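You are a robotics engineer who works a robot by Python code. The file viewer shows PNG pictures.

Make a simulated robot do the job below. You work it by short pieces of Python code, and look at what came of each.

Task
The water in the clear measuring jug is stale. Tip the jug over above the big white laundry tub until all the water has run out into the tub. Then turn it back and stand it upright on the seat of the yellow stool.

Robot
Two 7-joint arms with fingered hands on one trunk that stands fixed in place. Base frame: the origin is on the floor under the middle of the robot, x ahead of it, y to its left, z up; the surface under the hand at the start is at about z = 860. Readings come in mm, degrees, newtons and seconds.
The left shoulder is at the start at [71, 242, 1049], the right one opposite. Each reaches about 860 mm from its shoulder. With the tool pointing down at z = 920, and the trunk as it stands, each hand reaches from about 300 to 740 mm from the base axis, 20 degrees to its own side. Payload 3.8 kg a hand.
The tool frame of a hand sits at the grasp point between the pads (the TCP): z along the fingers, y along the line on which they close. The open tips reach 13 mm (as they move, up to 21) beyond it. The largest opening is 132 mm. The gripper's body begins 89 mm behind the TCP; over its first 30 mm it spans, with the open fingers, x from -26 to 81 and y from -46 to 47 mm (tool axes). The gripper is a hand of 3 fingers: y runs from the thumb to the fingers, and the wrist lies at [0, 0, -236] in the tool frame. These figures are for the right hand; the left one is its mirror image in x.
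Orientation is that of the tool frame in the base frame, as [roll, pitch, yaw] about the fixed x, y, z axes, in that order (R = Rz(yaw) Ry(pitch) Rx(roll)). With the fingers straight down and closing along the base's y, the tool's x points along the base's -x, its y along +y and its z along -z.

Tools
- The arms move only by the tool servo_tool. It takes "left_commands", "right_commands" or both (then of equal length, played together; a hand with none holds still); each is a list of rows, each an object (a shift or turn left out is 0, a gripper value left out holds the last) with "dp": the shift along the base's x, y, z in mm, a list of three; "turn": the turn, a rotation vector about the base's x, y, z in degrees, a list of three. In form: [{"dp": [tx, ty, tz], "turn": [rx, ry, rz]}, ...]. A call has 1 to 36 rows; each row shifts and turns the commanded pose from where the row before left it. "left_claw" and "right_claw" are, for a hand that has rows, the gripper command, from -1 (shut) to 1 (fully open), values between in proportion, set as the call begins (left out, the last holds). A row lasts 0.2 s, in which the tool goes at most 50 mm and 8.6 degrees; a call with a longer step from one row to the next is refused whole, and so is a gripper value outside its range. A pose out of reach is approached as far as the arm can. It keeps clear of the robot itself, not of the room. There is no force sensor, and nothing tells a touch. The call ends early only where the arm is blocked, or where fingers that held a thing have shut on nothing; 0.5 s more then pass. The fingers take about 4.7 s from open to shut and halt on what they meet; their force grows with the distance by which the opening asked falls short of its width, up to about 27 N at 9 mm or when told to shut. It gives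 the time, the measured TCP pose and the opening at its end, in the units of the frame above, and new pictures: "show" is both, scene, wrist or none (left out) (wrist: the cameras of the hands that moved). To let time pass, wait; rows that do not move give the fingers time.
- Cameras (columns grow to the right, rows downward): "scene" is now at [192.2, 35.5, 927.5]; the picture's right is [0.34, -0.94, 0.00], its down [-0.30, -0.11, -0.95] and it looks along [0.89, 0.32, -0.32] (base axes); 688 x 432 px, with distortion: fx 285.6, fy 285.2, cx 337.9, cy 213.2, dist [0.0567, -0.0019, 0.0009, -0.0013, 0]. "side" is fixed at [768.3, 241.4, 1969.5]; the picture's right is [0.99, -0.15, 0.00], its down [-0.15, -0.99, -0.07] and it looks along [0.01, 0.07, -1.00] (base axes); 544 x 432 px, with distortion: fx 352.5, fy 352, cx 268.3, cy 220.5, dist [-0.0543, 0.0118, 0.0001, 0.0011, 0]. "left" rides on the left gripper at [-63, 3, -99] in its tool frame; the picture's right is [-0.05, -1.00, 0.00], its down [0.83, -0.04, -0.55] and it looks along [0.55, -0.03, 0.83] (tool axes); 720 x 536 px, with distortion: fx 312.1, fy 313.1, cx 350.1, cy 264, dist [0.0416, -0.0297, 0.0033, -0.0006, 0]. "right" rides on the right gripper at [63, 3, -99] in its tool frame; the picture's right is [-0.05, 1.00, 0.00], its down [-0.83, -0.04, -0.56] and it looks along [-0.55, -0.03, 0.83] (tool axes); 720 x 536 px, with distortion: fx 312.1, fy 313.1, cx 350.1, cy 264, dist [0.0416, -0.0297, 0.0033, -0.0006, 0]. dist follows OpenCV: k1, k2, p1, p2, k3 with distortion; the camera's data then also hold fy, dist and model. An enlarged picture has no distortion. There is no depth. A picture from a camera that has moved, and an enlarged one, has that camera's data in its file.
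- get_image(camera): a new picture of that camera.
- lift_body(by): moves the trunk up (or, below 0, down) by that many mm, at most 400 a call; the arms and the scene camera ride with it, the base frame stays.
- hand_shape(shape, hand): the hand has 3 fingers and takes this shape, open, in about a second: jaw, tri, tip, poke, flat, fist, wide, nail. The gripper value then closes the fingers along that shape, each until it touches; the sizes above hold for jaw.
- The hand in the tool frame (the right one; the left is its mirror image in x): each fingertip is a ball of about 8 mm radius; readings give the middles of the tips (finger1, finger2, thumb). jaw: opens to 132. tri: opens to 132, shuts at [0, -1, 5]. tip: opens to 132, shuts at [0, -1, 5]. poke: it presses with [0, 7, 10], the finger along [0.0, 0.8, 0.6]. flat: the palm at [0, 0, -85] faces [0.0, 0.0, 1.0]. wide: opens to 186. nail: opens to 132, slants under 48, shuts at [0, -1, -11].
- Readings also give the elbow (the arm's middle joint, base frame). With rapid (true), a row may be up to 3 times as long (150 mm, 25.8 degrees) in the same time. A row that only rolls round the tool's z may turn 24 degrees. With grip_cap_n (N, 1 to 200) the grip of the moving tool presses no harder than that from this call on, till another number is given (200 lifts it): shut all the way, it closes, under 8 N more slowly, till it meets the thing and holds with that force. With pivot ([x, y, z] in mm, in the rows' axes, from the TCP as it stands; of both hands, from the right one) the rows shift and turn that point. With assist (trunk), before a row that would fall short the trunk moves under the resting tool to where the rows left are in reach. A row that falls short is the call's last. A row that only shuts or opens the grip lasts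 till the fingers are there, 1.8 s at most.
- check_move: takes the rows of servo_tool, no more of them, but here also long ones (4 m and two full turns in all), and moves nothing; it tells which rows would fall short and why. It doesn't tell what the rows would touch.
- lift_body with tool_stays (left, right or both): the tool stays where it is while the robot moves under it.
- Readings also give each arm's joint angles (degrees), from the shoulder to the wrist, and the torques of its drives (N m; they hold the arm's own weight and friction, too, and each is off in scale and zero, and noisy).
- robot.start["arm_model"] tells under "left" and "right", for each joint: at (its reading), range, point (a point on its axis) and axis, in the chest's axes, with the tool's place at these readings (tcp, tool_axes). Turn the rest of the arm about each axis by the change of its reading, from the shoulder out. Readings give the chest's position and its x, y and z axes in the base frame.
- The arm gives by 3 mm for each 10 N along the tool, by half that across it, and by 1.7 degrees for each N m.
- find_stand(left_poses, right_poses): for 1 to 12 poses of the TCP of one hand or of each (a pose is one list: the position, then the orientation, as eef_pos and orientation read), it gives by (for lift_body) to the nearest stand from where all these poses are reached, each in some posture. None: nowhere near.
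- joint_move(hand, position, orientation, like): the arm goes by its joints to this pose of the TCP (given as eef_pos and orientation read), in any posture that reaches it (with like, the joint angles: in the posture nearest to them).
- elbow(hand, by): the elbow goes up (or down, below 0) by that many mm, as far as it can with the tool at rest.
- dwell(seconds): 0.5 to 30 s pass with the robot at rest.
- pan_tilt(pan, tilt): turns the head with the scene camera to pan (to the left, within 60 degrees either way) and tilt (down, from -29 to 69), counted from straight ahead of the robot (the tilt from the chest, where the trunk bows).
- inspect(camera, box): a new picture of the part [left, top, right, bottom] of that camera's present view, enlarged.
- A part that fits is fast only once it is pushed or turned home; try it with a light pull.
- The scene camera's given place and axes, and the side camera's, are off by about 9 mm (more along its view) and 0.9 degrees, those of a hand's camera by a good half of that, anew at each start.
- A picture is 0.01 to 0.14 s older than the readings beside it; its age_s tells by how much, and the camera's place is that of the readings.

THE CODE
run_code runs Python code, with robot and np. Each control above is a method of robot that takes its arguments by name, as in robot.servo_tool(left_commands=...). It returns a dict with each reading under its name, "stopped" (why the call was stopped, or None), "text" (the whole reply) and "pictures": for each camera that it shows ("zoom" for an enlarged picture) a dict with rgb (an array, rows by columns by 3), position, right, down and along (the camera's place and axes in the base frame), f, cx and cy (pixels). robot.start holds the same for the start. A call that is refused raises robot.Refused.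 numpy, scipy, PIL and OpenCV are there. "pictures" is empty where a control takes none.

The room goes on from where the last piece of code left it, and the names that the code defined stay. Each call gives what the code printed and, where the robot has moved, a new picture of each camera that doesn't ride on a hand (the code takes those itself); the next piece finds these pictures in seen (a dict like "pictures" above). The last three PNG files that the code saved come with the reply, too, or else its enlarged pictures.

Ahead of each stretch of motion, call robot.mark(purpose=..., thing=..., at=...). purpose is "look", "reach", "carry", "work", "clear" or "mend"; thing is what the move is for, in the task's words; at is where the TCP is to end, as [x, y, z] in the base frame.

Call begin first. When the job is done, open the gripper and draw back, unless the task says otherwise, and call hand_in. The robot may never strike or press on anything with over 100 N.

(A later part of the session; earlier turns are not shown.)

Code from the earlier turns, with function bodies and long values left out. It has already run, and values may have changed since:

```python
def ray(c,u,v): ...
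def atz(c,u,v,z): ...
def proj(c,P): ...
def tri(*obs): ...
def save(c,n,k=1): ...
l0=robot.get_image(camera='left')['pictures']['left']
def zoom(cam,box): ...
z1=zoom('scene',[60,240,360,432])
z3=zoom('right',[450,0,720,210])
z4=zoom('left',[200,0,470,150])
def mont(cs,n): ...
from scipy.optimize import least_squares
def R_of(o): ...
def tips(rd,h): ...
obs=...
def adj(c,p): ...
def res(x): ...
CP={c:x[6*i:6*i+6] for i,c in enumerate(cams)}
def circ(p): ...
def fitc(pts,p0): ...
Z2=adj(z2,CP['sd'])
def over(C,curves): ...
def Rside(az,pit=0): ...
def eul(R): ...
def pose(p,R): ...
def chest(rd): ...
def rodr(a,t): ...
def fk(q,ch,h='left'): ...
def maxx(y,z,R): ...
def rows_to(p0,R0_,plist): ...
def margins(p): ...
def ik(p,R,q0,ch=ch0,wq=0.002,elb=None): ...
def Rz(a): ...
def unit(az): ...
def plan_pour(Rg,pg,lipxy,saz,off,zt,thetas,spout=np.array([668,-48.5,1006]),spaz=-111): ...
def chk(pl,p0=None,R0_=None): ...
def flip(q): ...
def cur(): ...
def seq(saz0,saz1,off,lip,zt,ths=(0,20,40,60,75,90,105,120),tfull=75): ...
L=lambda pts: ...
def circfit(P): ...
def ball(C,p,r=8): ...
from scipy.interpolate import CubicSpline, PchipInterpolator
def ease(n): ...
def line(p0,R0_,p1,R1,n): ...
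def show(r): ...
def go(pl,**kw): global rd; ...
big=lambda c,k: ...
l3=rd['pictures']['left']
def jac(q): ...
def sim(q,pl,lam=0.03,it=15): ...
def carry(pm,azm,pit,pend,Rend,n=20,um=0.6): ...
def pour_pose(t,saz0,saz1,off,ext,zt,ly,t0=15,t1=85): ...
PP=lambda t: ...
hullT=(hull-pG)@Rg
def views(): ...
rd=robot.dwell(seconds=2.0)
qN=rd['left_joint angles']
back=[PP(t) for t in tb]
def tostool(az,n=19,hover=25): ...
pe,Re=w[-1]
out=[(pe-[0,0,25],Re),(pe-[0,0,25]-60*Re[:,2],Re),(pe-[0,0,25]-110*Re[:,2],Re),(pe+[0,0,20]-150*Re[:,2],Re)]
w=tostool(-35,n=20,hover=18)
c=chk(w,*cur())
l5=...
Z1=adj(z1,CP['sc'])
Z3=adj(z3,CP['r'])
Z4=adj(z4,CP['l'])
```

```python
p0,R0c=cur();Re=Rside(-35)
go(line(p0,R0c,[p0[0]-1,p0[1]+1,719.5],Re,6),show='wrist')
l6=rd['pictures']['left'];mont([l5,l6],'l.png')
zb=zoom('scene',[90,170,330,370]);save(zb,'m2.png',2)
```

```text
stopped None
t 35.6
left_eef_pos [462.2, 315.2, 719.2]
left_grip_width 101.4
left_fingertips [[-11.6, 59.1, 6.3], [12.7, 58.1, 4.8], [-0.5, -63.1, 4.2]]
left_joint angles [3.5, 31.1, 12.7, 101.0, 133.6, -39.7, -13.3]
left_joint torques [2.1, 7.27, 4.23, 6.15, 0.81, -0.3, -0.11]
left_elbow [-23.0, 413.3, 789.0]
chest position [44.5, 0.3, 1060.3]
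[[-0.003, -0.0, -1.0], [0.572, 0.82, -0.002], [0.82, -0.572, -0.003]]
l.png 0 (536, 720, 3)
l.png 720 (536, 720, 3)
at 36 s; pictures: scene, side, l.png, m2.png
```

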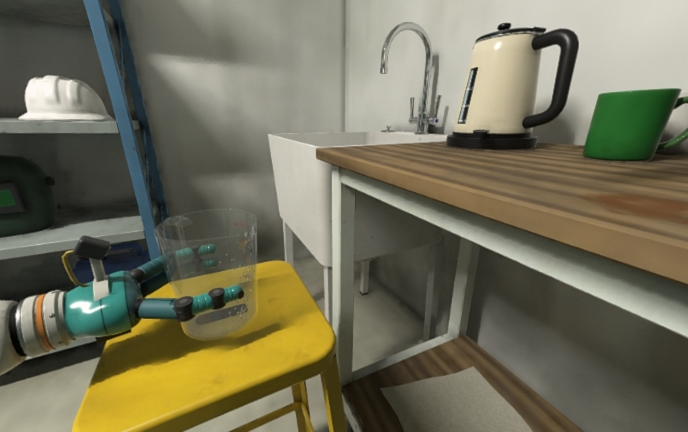

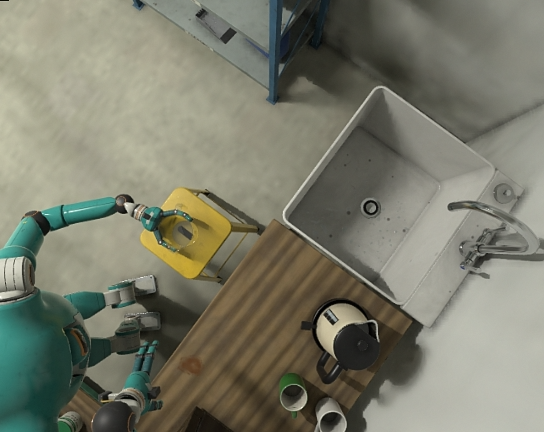

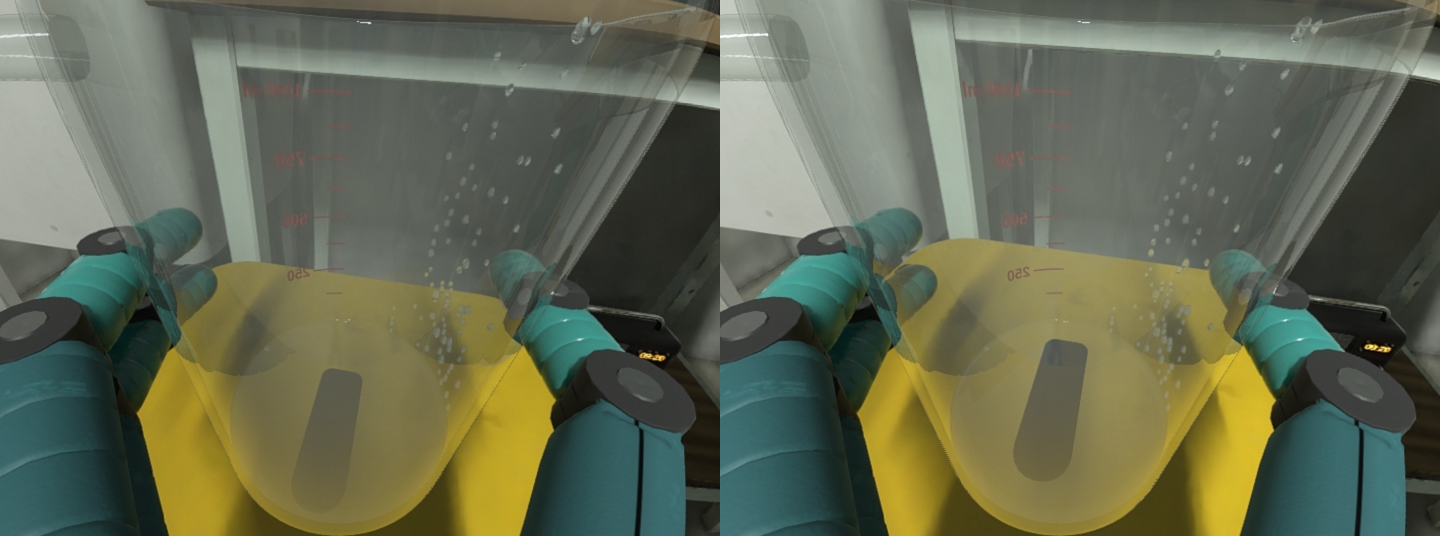

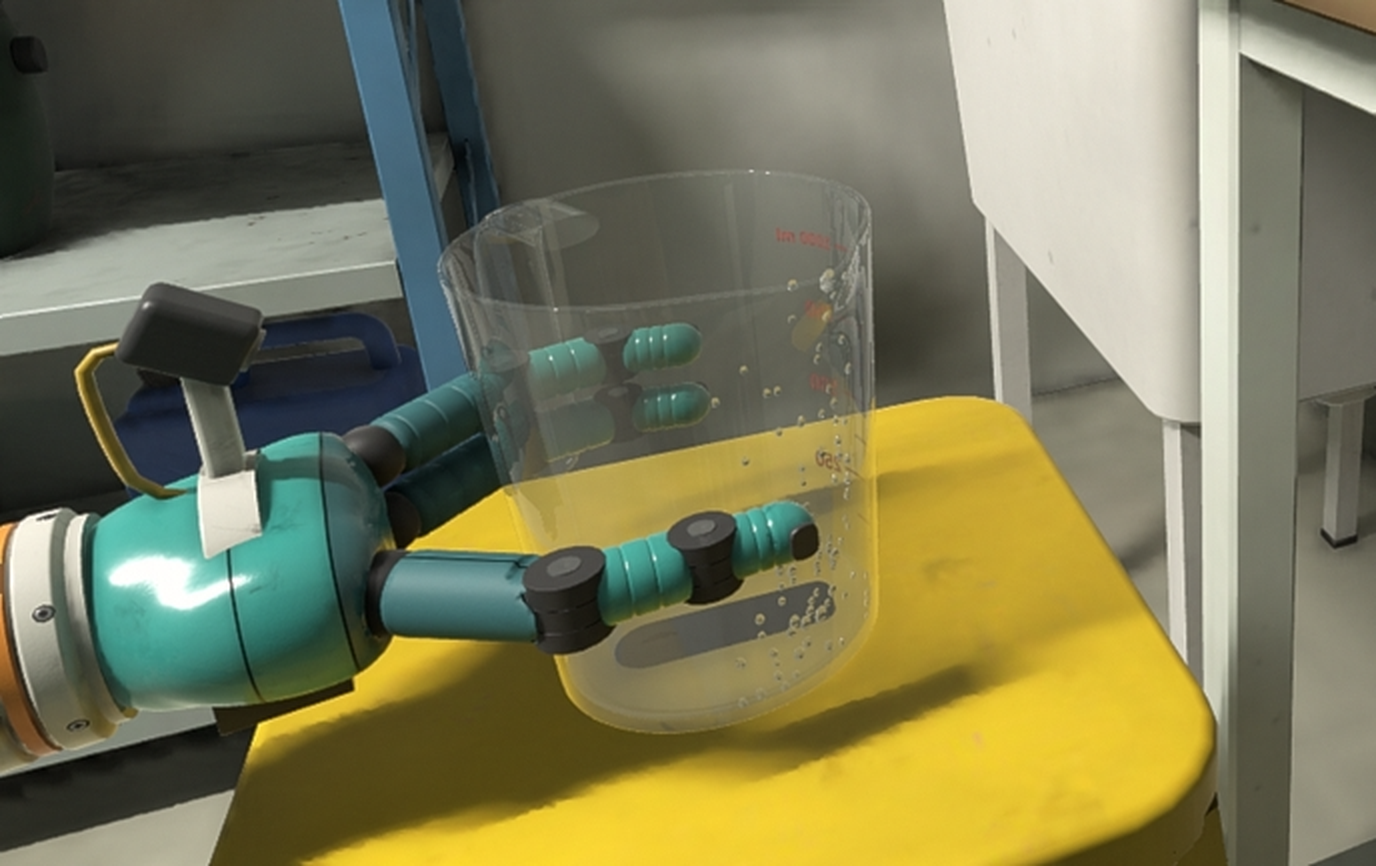

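```python
y1=zoom('scene',[175,285,265,345]);y2=zoom('left',[210,305,470,536]);y3=zoom('side',[165,214,207,252])
save(y1,'m1.png',2);save(y2,'m2.png',2);save(y3,'m3.png',2)
print(tri((l5,316,513),(l6,318,481)),tri((l5,342,369),(l6,347,340)))
```

```text
(array([420.1, 350.7, 671.7]), [0.1, 0.1]) (array([472. , 304. , 659.4]), [0.6, 0.6])
at 36 s; pictures: m1.png, m2.png, m3.png
```

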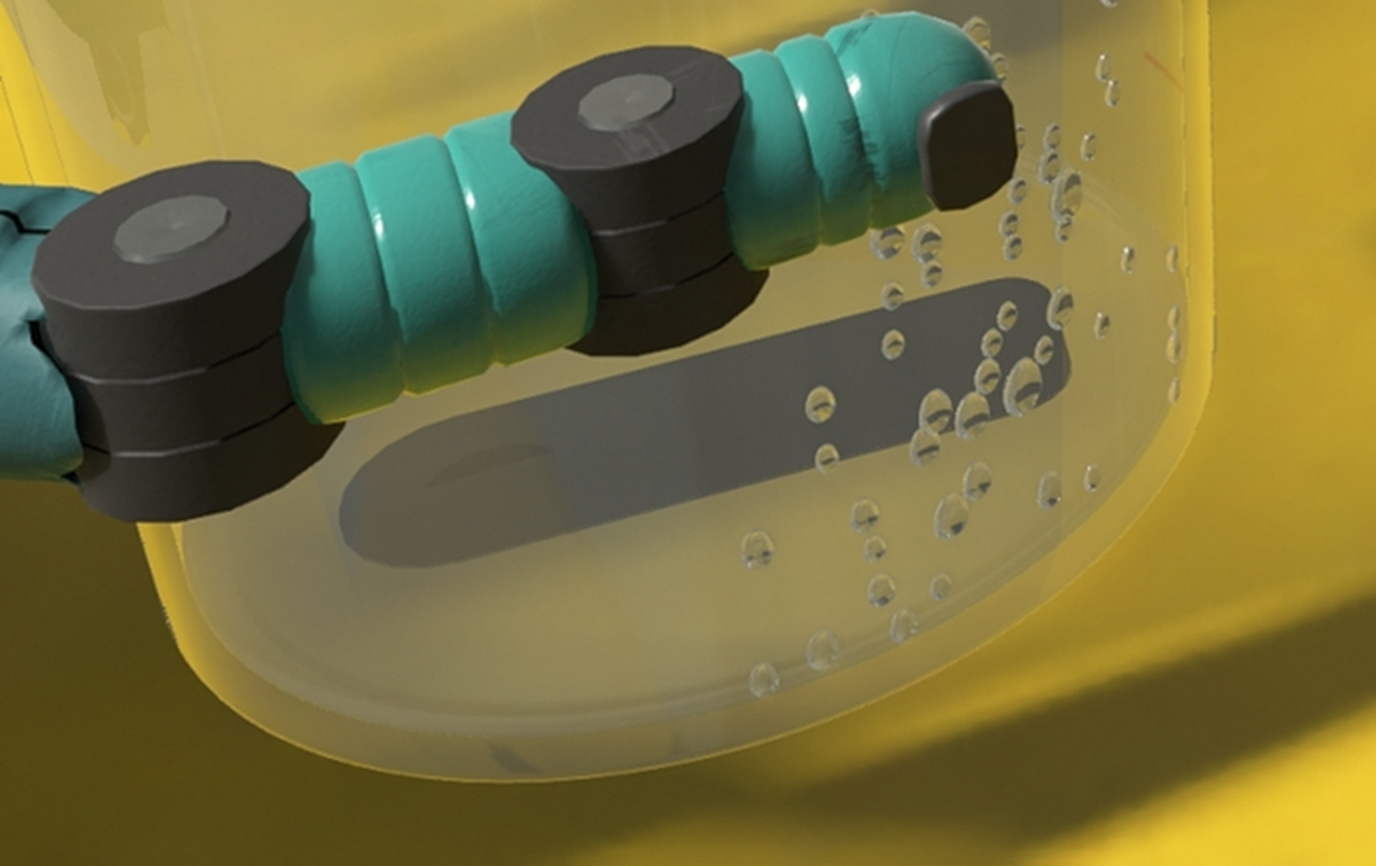

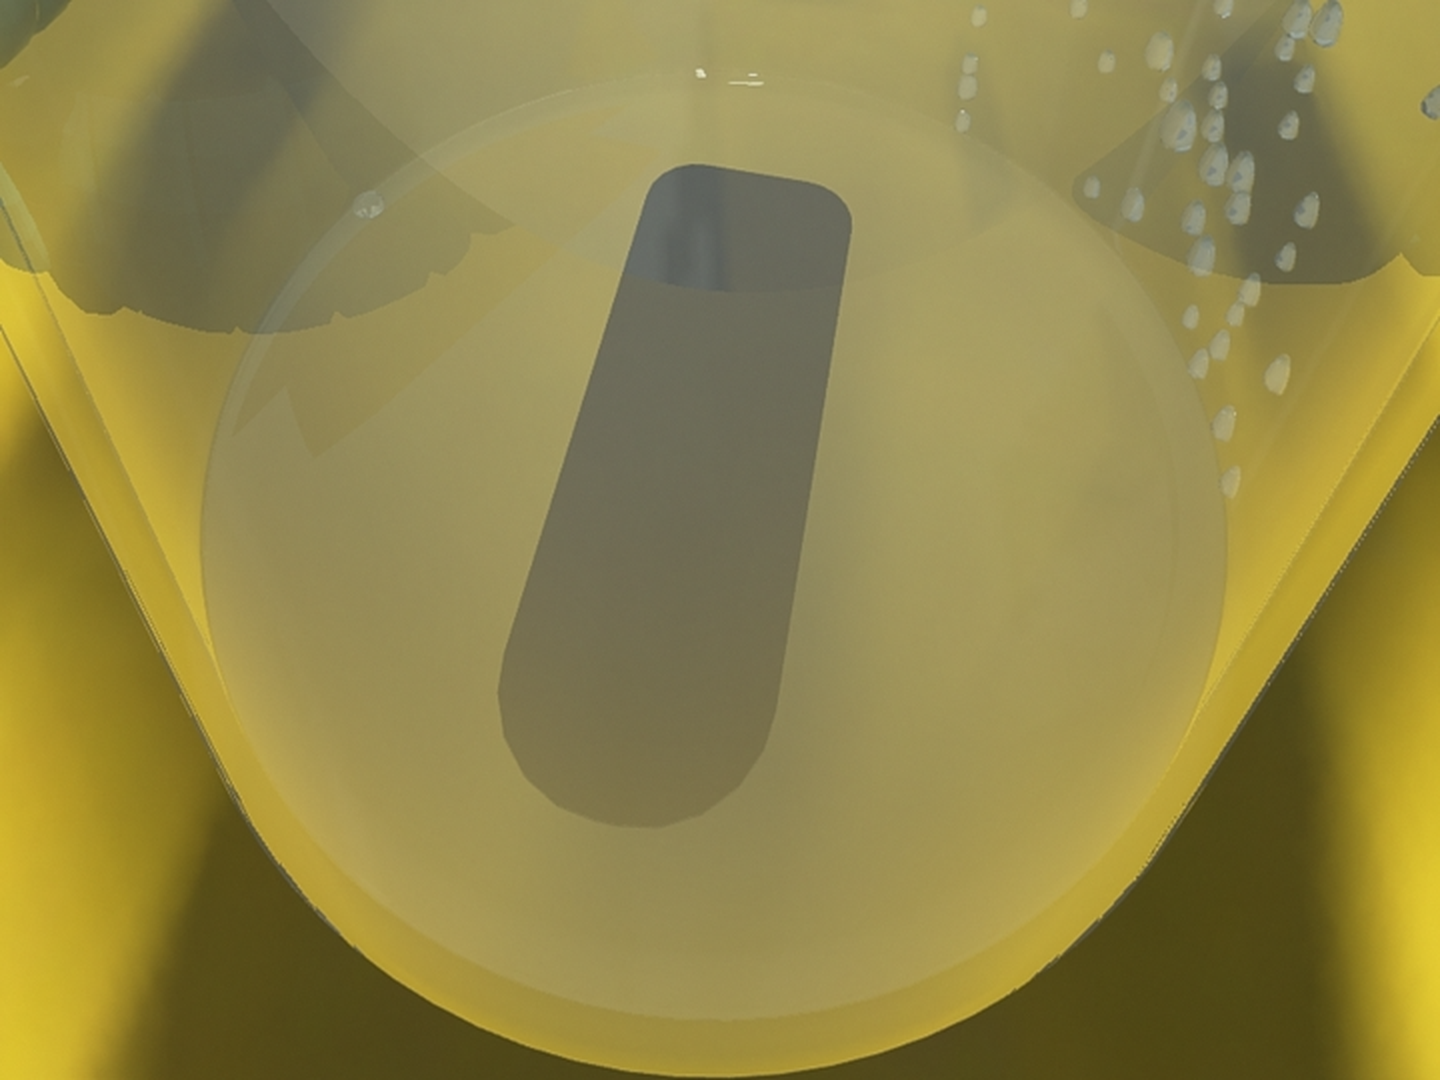

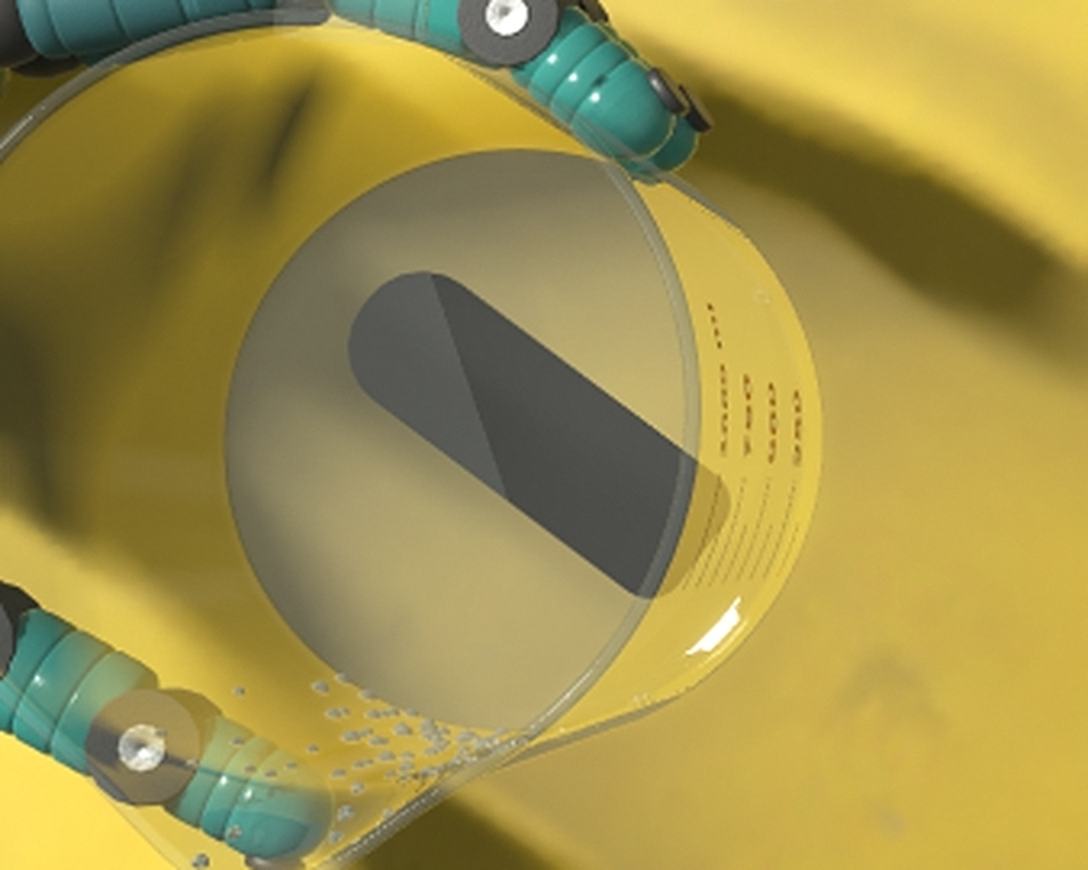

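```python
Y1=adj(y1,CP['sc']);Y3=adj(y3,CP['sd'])
H=lambda C,pts,z=650:np.array([atz(C,u/2,v/2,z) for u,v in pts])
dat={'sc':(Y1,[(342,524),(1062,330)],[(183,655),(260,725),(380,769),(520,783),(700,759),(900,688),(1060,592),(1160,492),(1205,405)],[(200,610),(300,692),(500,735),(700,707),(900,633),(1100,500),(1175,390)]),
'l':(y2,[(618,826),(760,173)],[(320,915),(420,992),(560,1054),(720,1078),(900,1047),(1020,987),(1120,900)],[(201,550),(260,325),(470,135),(720,72),(1117,235),(1227,560),(1100,858),(720,1020),(400,915)]),
'sd':(Y3,[(368,302),(700,565)],[(822,440),(745,232),(770,610),(690,690)],[(227,450),(300,248),(520,149),(300,645)])}
rel={}
for n,(C,sl,outer,inner) in dat.items():
    S=H(C,sl);m=S.mean(0);co,ro=circfit(H(C,outer));ci,ri=circfit(H(C,inner))
    g=(m-C['position'])[:2]/(C['position'][2]-650)
    rel[n]=(co-m[:2],ci-m[:2],g);print(n,m.round(1),np.linalg.norm(S[0]-S[1]).round(1),(co-m[:2]).round(1),ro,(ci-m[:2]).round(1),ri,g.round(2))
for j in (0,1):
    def f(x):
        r=[]
        for n,(C,sl,*cs) in dat.items():
            m=H(C,sl).mean(0);r+=list(np.linalg.norm(H(C,cs[j],650+x[2])[:,:2]-m[:2]-x[:2],axis=1)-x[3])
        return r
    so=least_squares(f,[0,0,0,47]);print(so.x.round(1),np.abs(so.fun).max().round(1))
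```

```text
sc [459.  322.3 650. ] 70.4 [-0.4  0.2] 50.8 [3.6 4.3] 49.4 [1.01 1.02]
l [452.3 322.  650. ] 69.4 [-0.5 -1.8] 50.5 [ 0.5 -3.3] 49.0 [ 0.53 -0.38]
sd [452.3 317.  650. ] 70.7 [-3.1 -0.5] 50.9 [-2.5 -1.2] 48.9 [-0.24  0.06]
[-1.6 -1.2  0.5 49.7] 0.9
[-2.2 -1.3  4.8 47.6] 1.2
at 36 s; pictures: none, as the robot has not moved
```

```python
p0,R0c=cur()
Yf=PchipInterpolator([0,10,45,160],[0,-0.5,-4,-4]);Zf=PchipInterpolator([0,70,160],[0,3,40])
outp=[(p0-d*R0c[:,2]+float(Yf(d))*R0c[:,1]+[0,0,float(Zf(d))],R0c) for d in 160*ease(11)]
print(chk(outp,*cur()))
robot.mark(purpose='clear',thing='clear measuring jug on the yellow stool',at=[float(v) for v in outp[-1][0]])
rd=robot.servo_tool(left_commands=[{'dp':[0,0,0]}],left_claw=0.85,show='wrist');show(rd)
l7=rd['pictures']['left'];mont([l6,l7],'l.png')
save(zoom('side',[135,195,210,262]),'m1.png',2)
```

```text
every row is in reach
stopped None
t 36.9
left_eef_pos [462.2, 315.3, 719.7]
left_grip_width 122.3
left_fingertips [[-12.4, 69.7, 4.9], [11.7, 69.3, 4.5], [0.9, -70.2, 4.1]]
left_joint angles [3.5, 31.2, 12.7, 101.1, 133.6, -39.6, -13.2]
left_joint torques [0.93, 7.4, 3.72, 5.44, 0.57, -0.24, -0.1]
left_elbow [-21.9, 411.9, 789.4]
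chest position [44.4, 0.3, 1060.3]
[[-0.002, 0.0, -1.0], [0.575, 0.818, -0.001], [0.818, -0.575, -0.002]]
l.png 0 (536, 720, 3)
l.png 720 (536, 720, 3)
at 37 s; pictures: scene, side, l.png, m1.png
```

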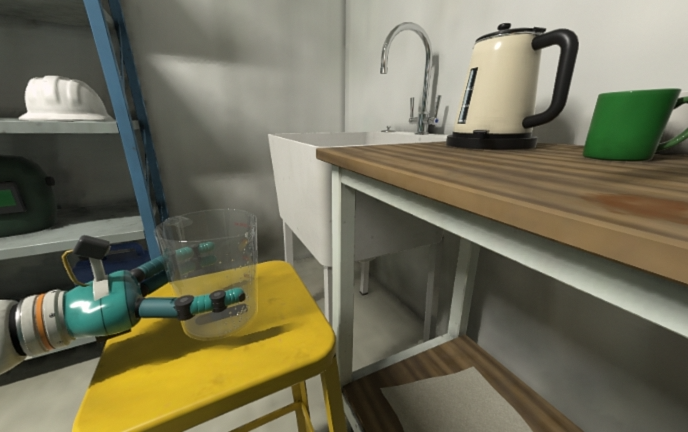

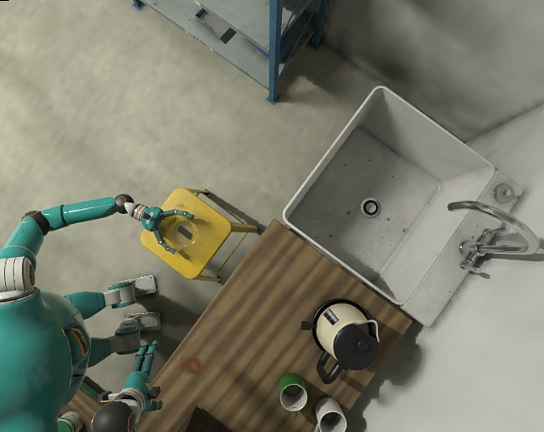

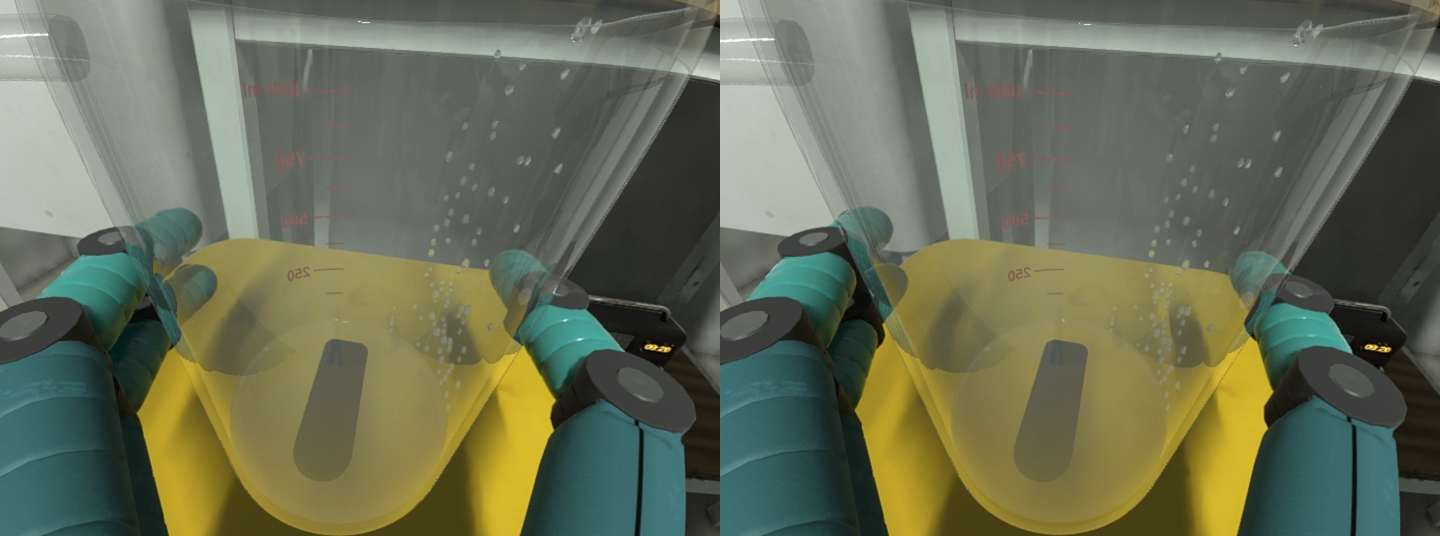

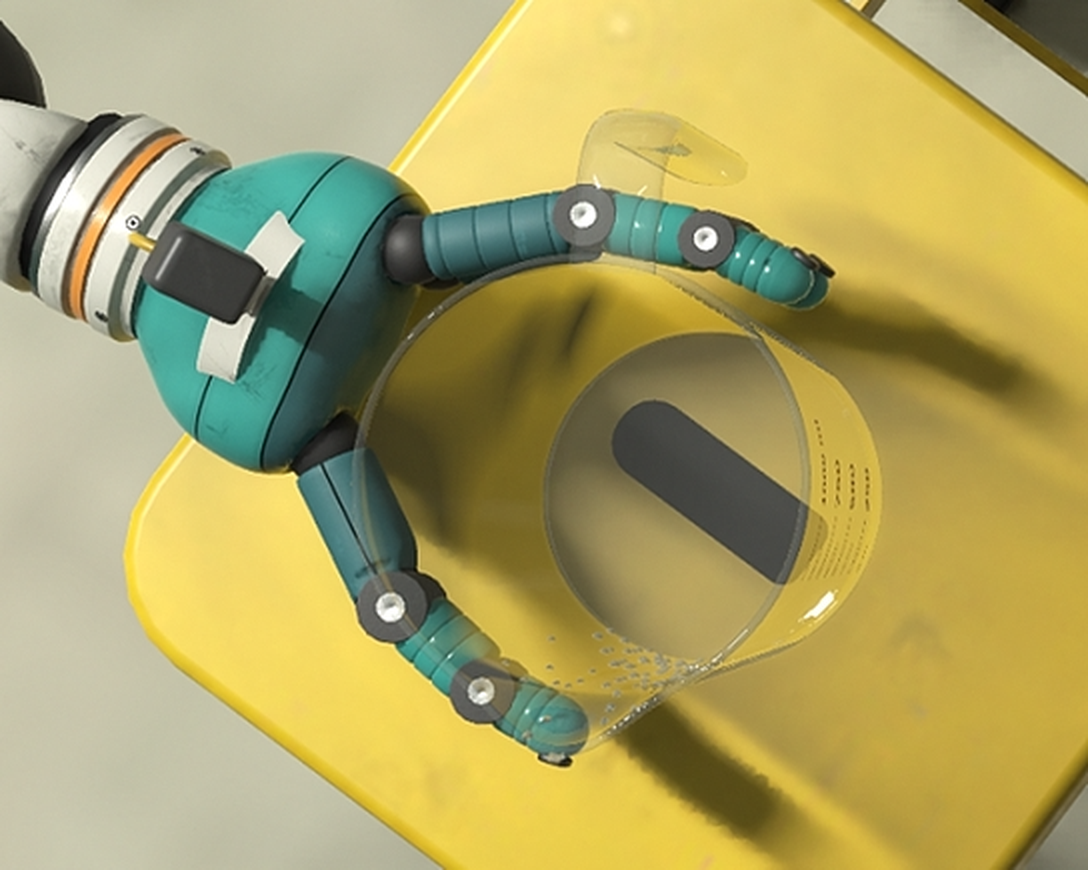

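```python
go(outp,show='wrist')
save(rd['pictures']['left'],'l.png',1.3)
save(zoom('side',[120,130,440,420]),'m1.png',2.4)
save(zoom('scene',[60,120,460,400]),'m2.png',2)
```

```text
stopped None
t 39.6
left_eef_pos [326.6, 402.3, 760.6]
left_grip_width 122.3
left_fingertips [[-12.4, 69.7, 4.9], [11.7, 69.3, 4.5], [0.4, -69.4, 3.5]]
left_joint angles [-15.5, 28.1, 30.9, 105.3, 141.0, -58.6, -13.6]
left_joint torques [-3.56, 7.06, 4.81, 4.52, 0.72, -0.29, -0.07]
left_elbow [-125.6, 408.7, 841.7]
chest position [44.2, 0.3, 1061.0]
[[-0.005, 0.001, -1.0], [0.572, 0.82, -0.002], [0.82, -0.572, -0.005]]
at 40 s; pictures: scene, side, l.png, m1.png, m2.png
```

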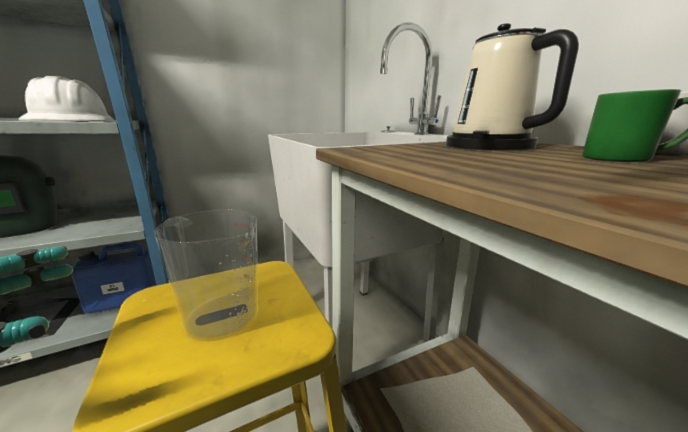

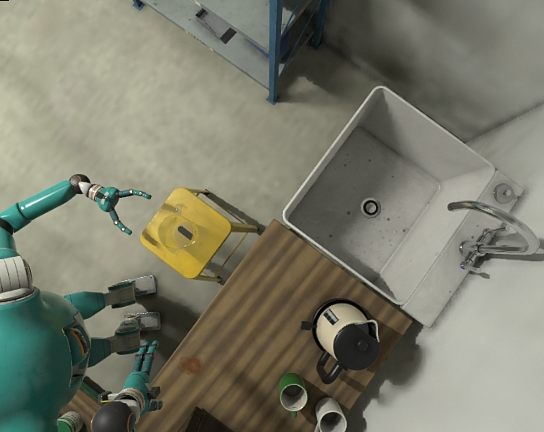

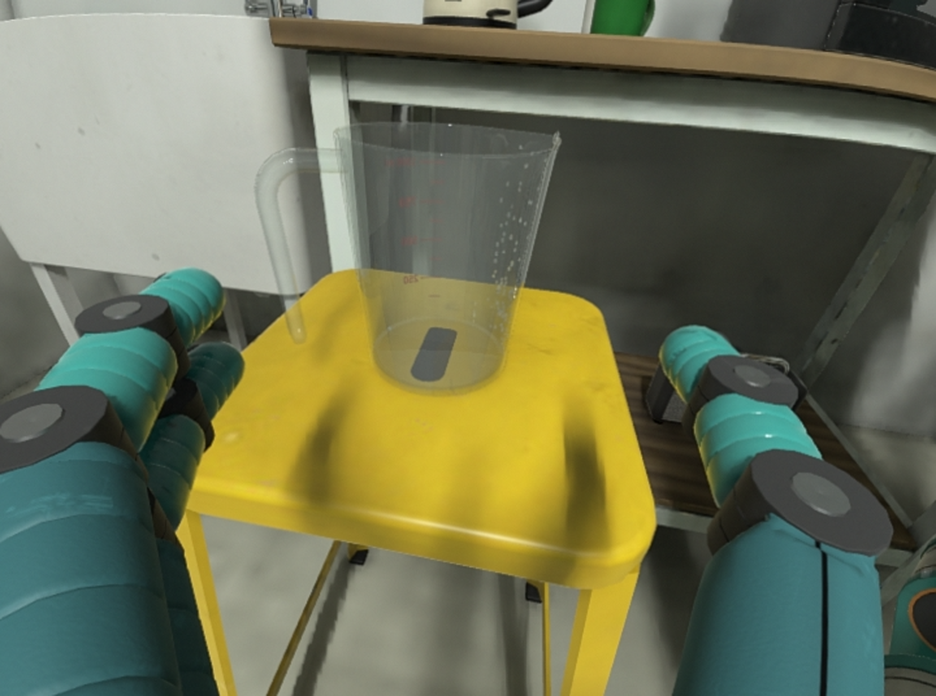

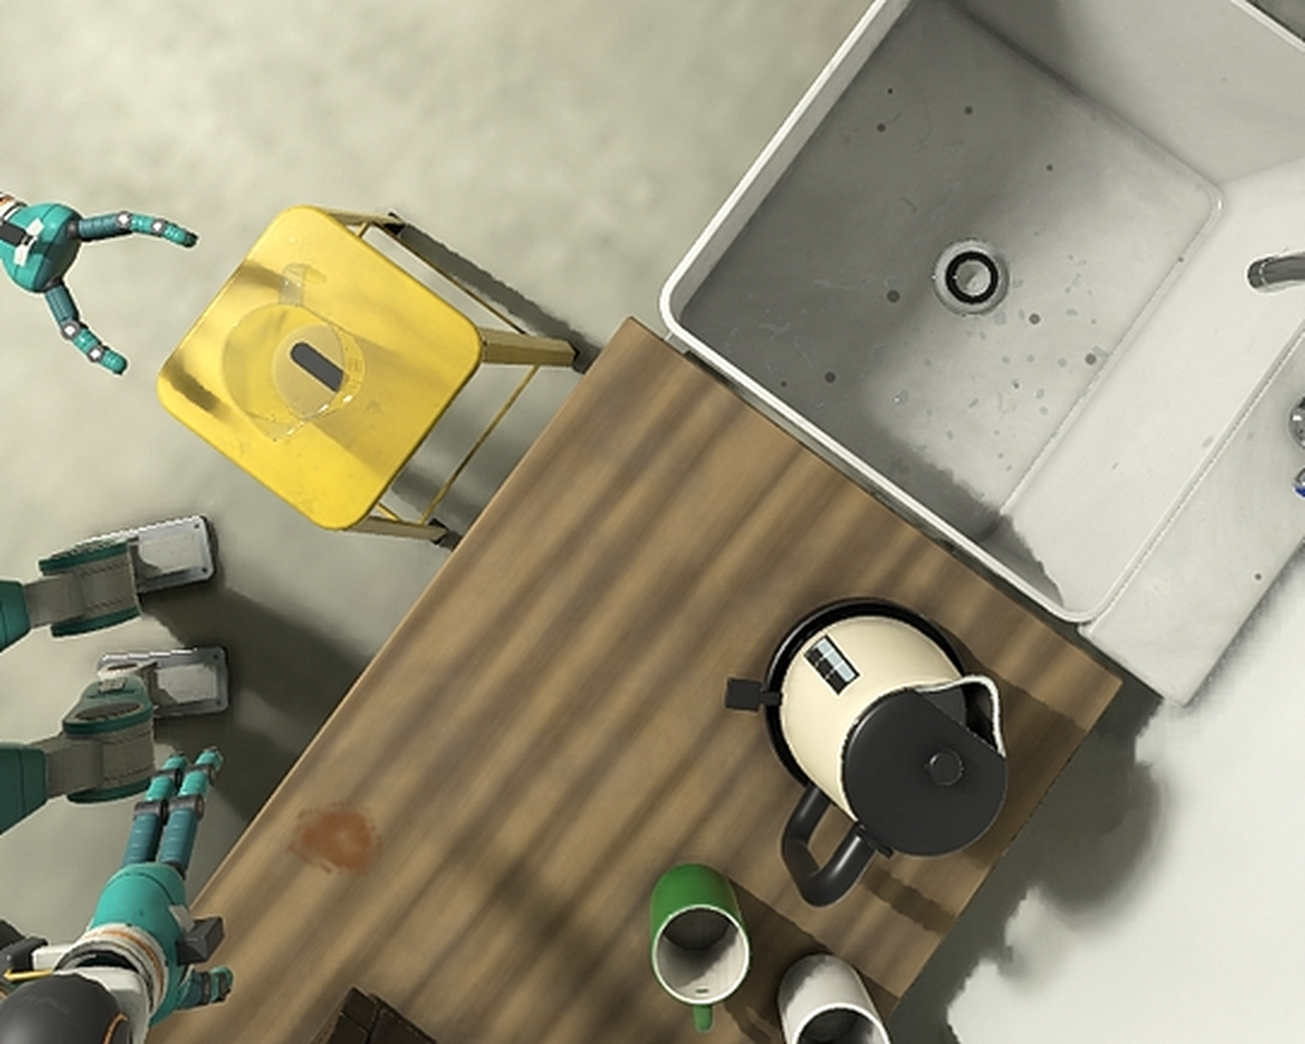

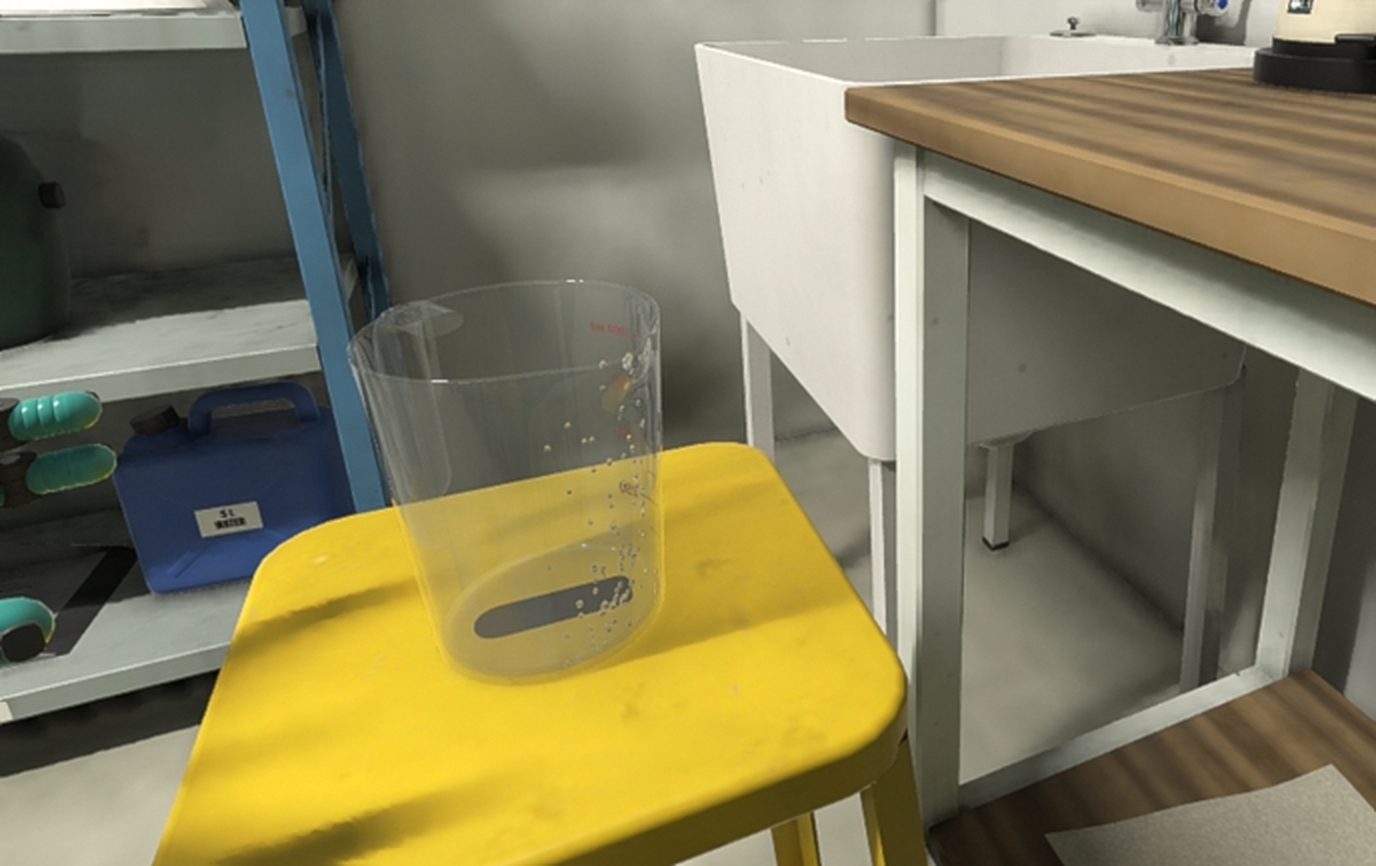

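Request:
hand_in()

```text
Handed in.
```

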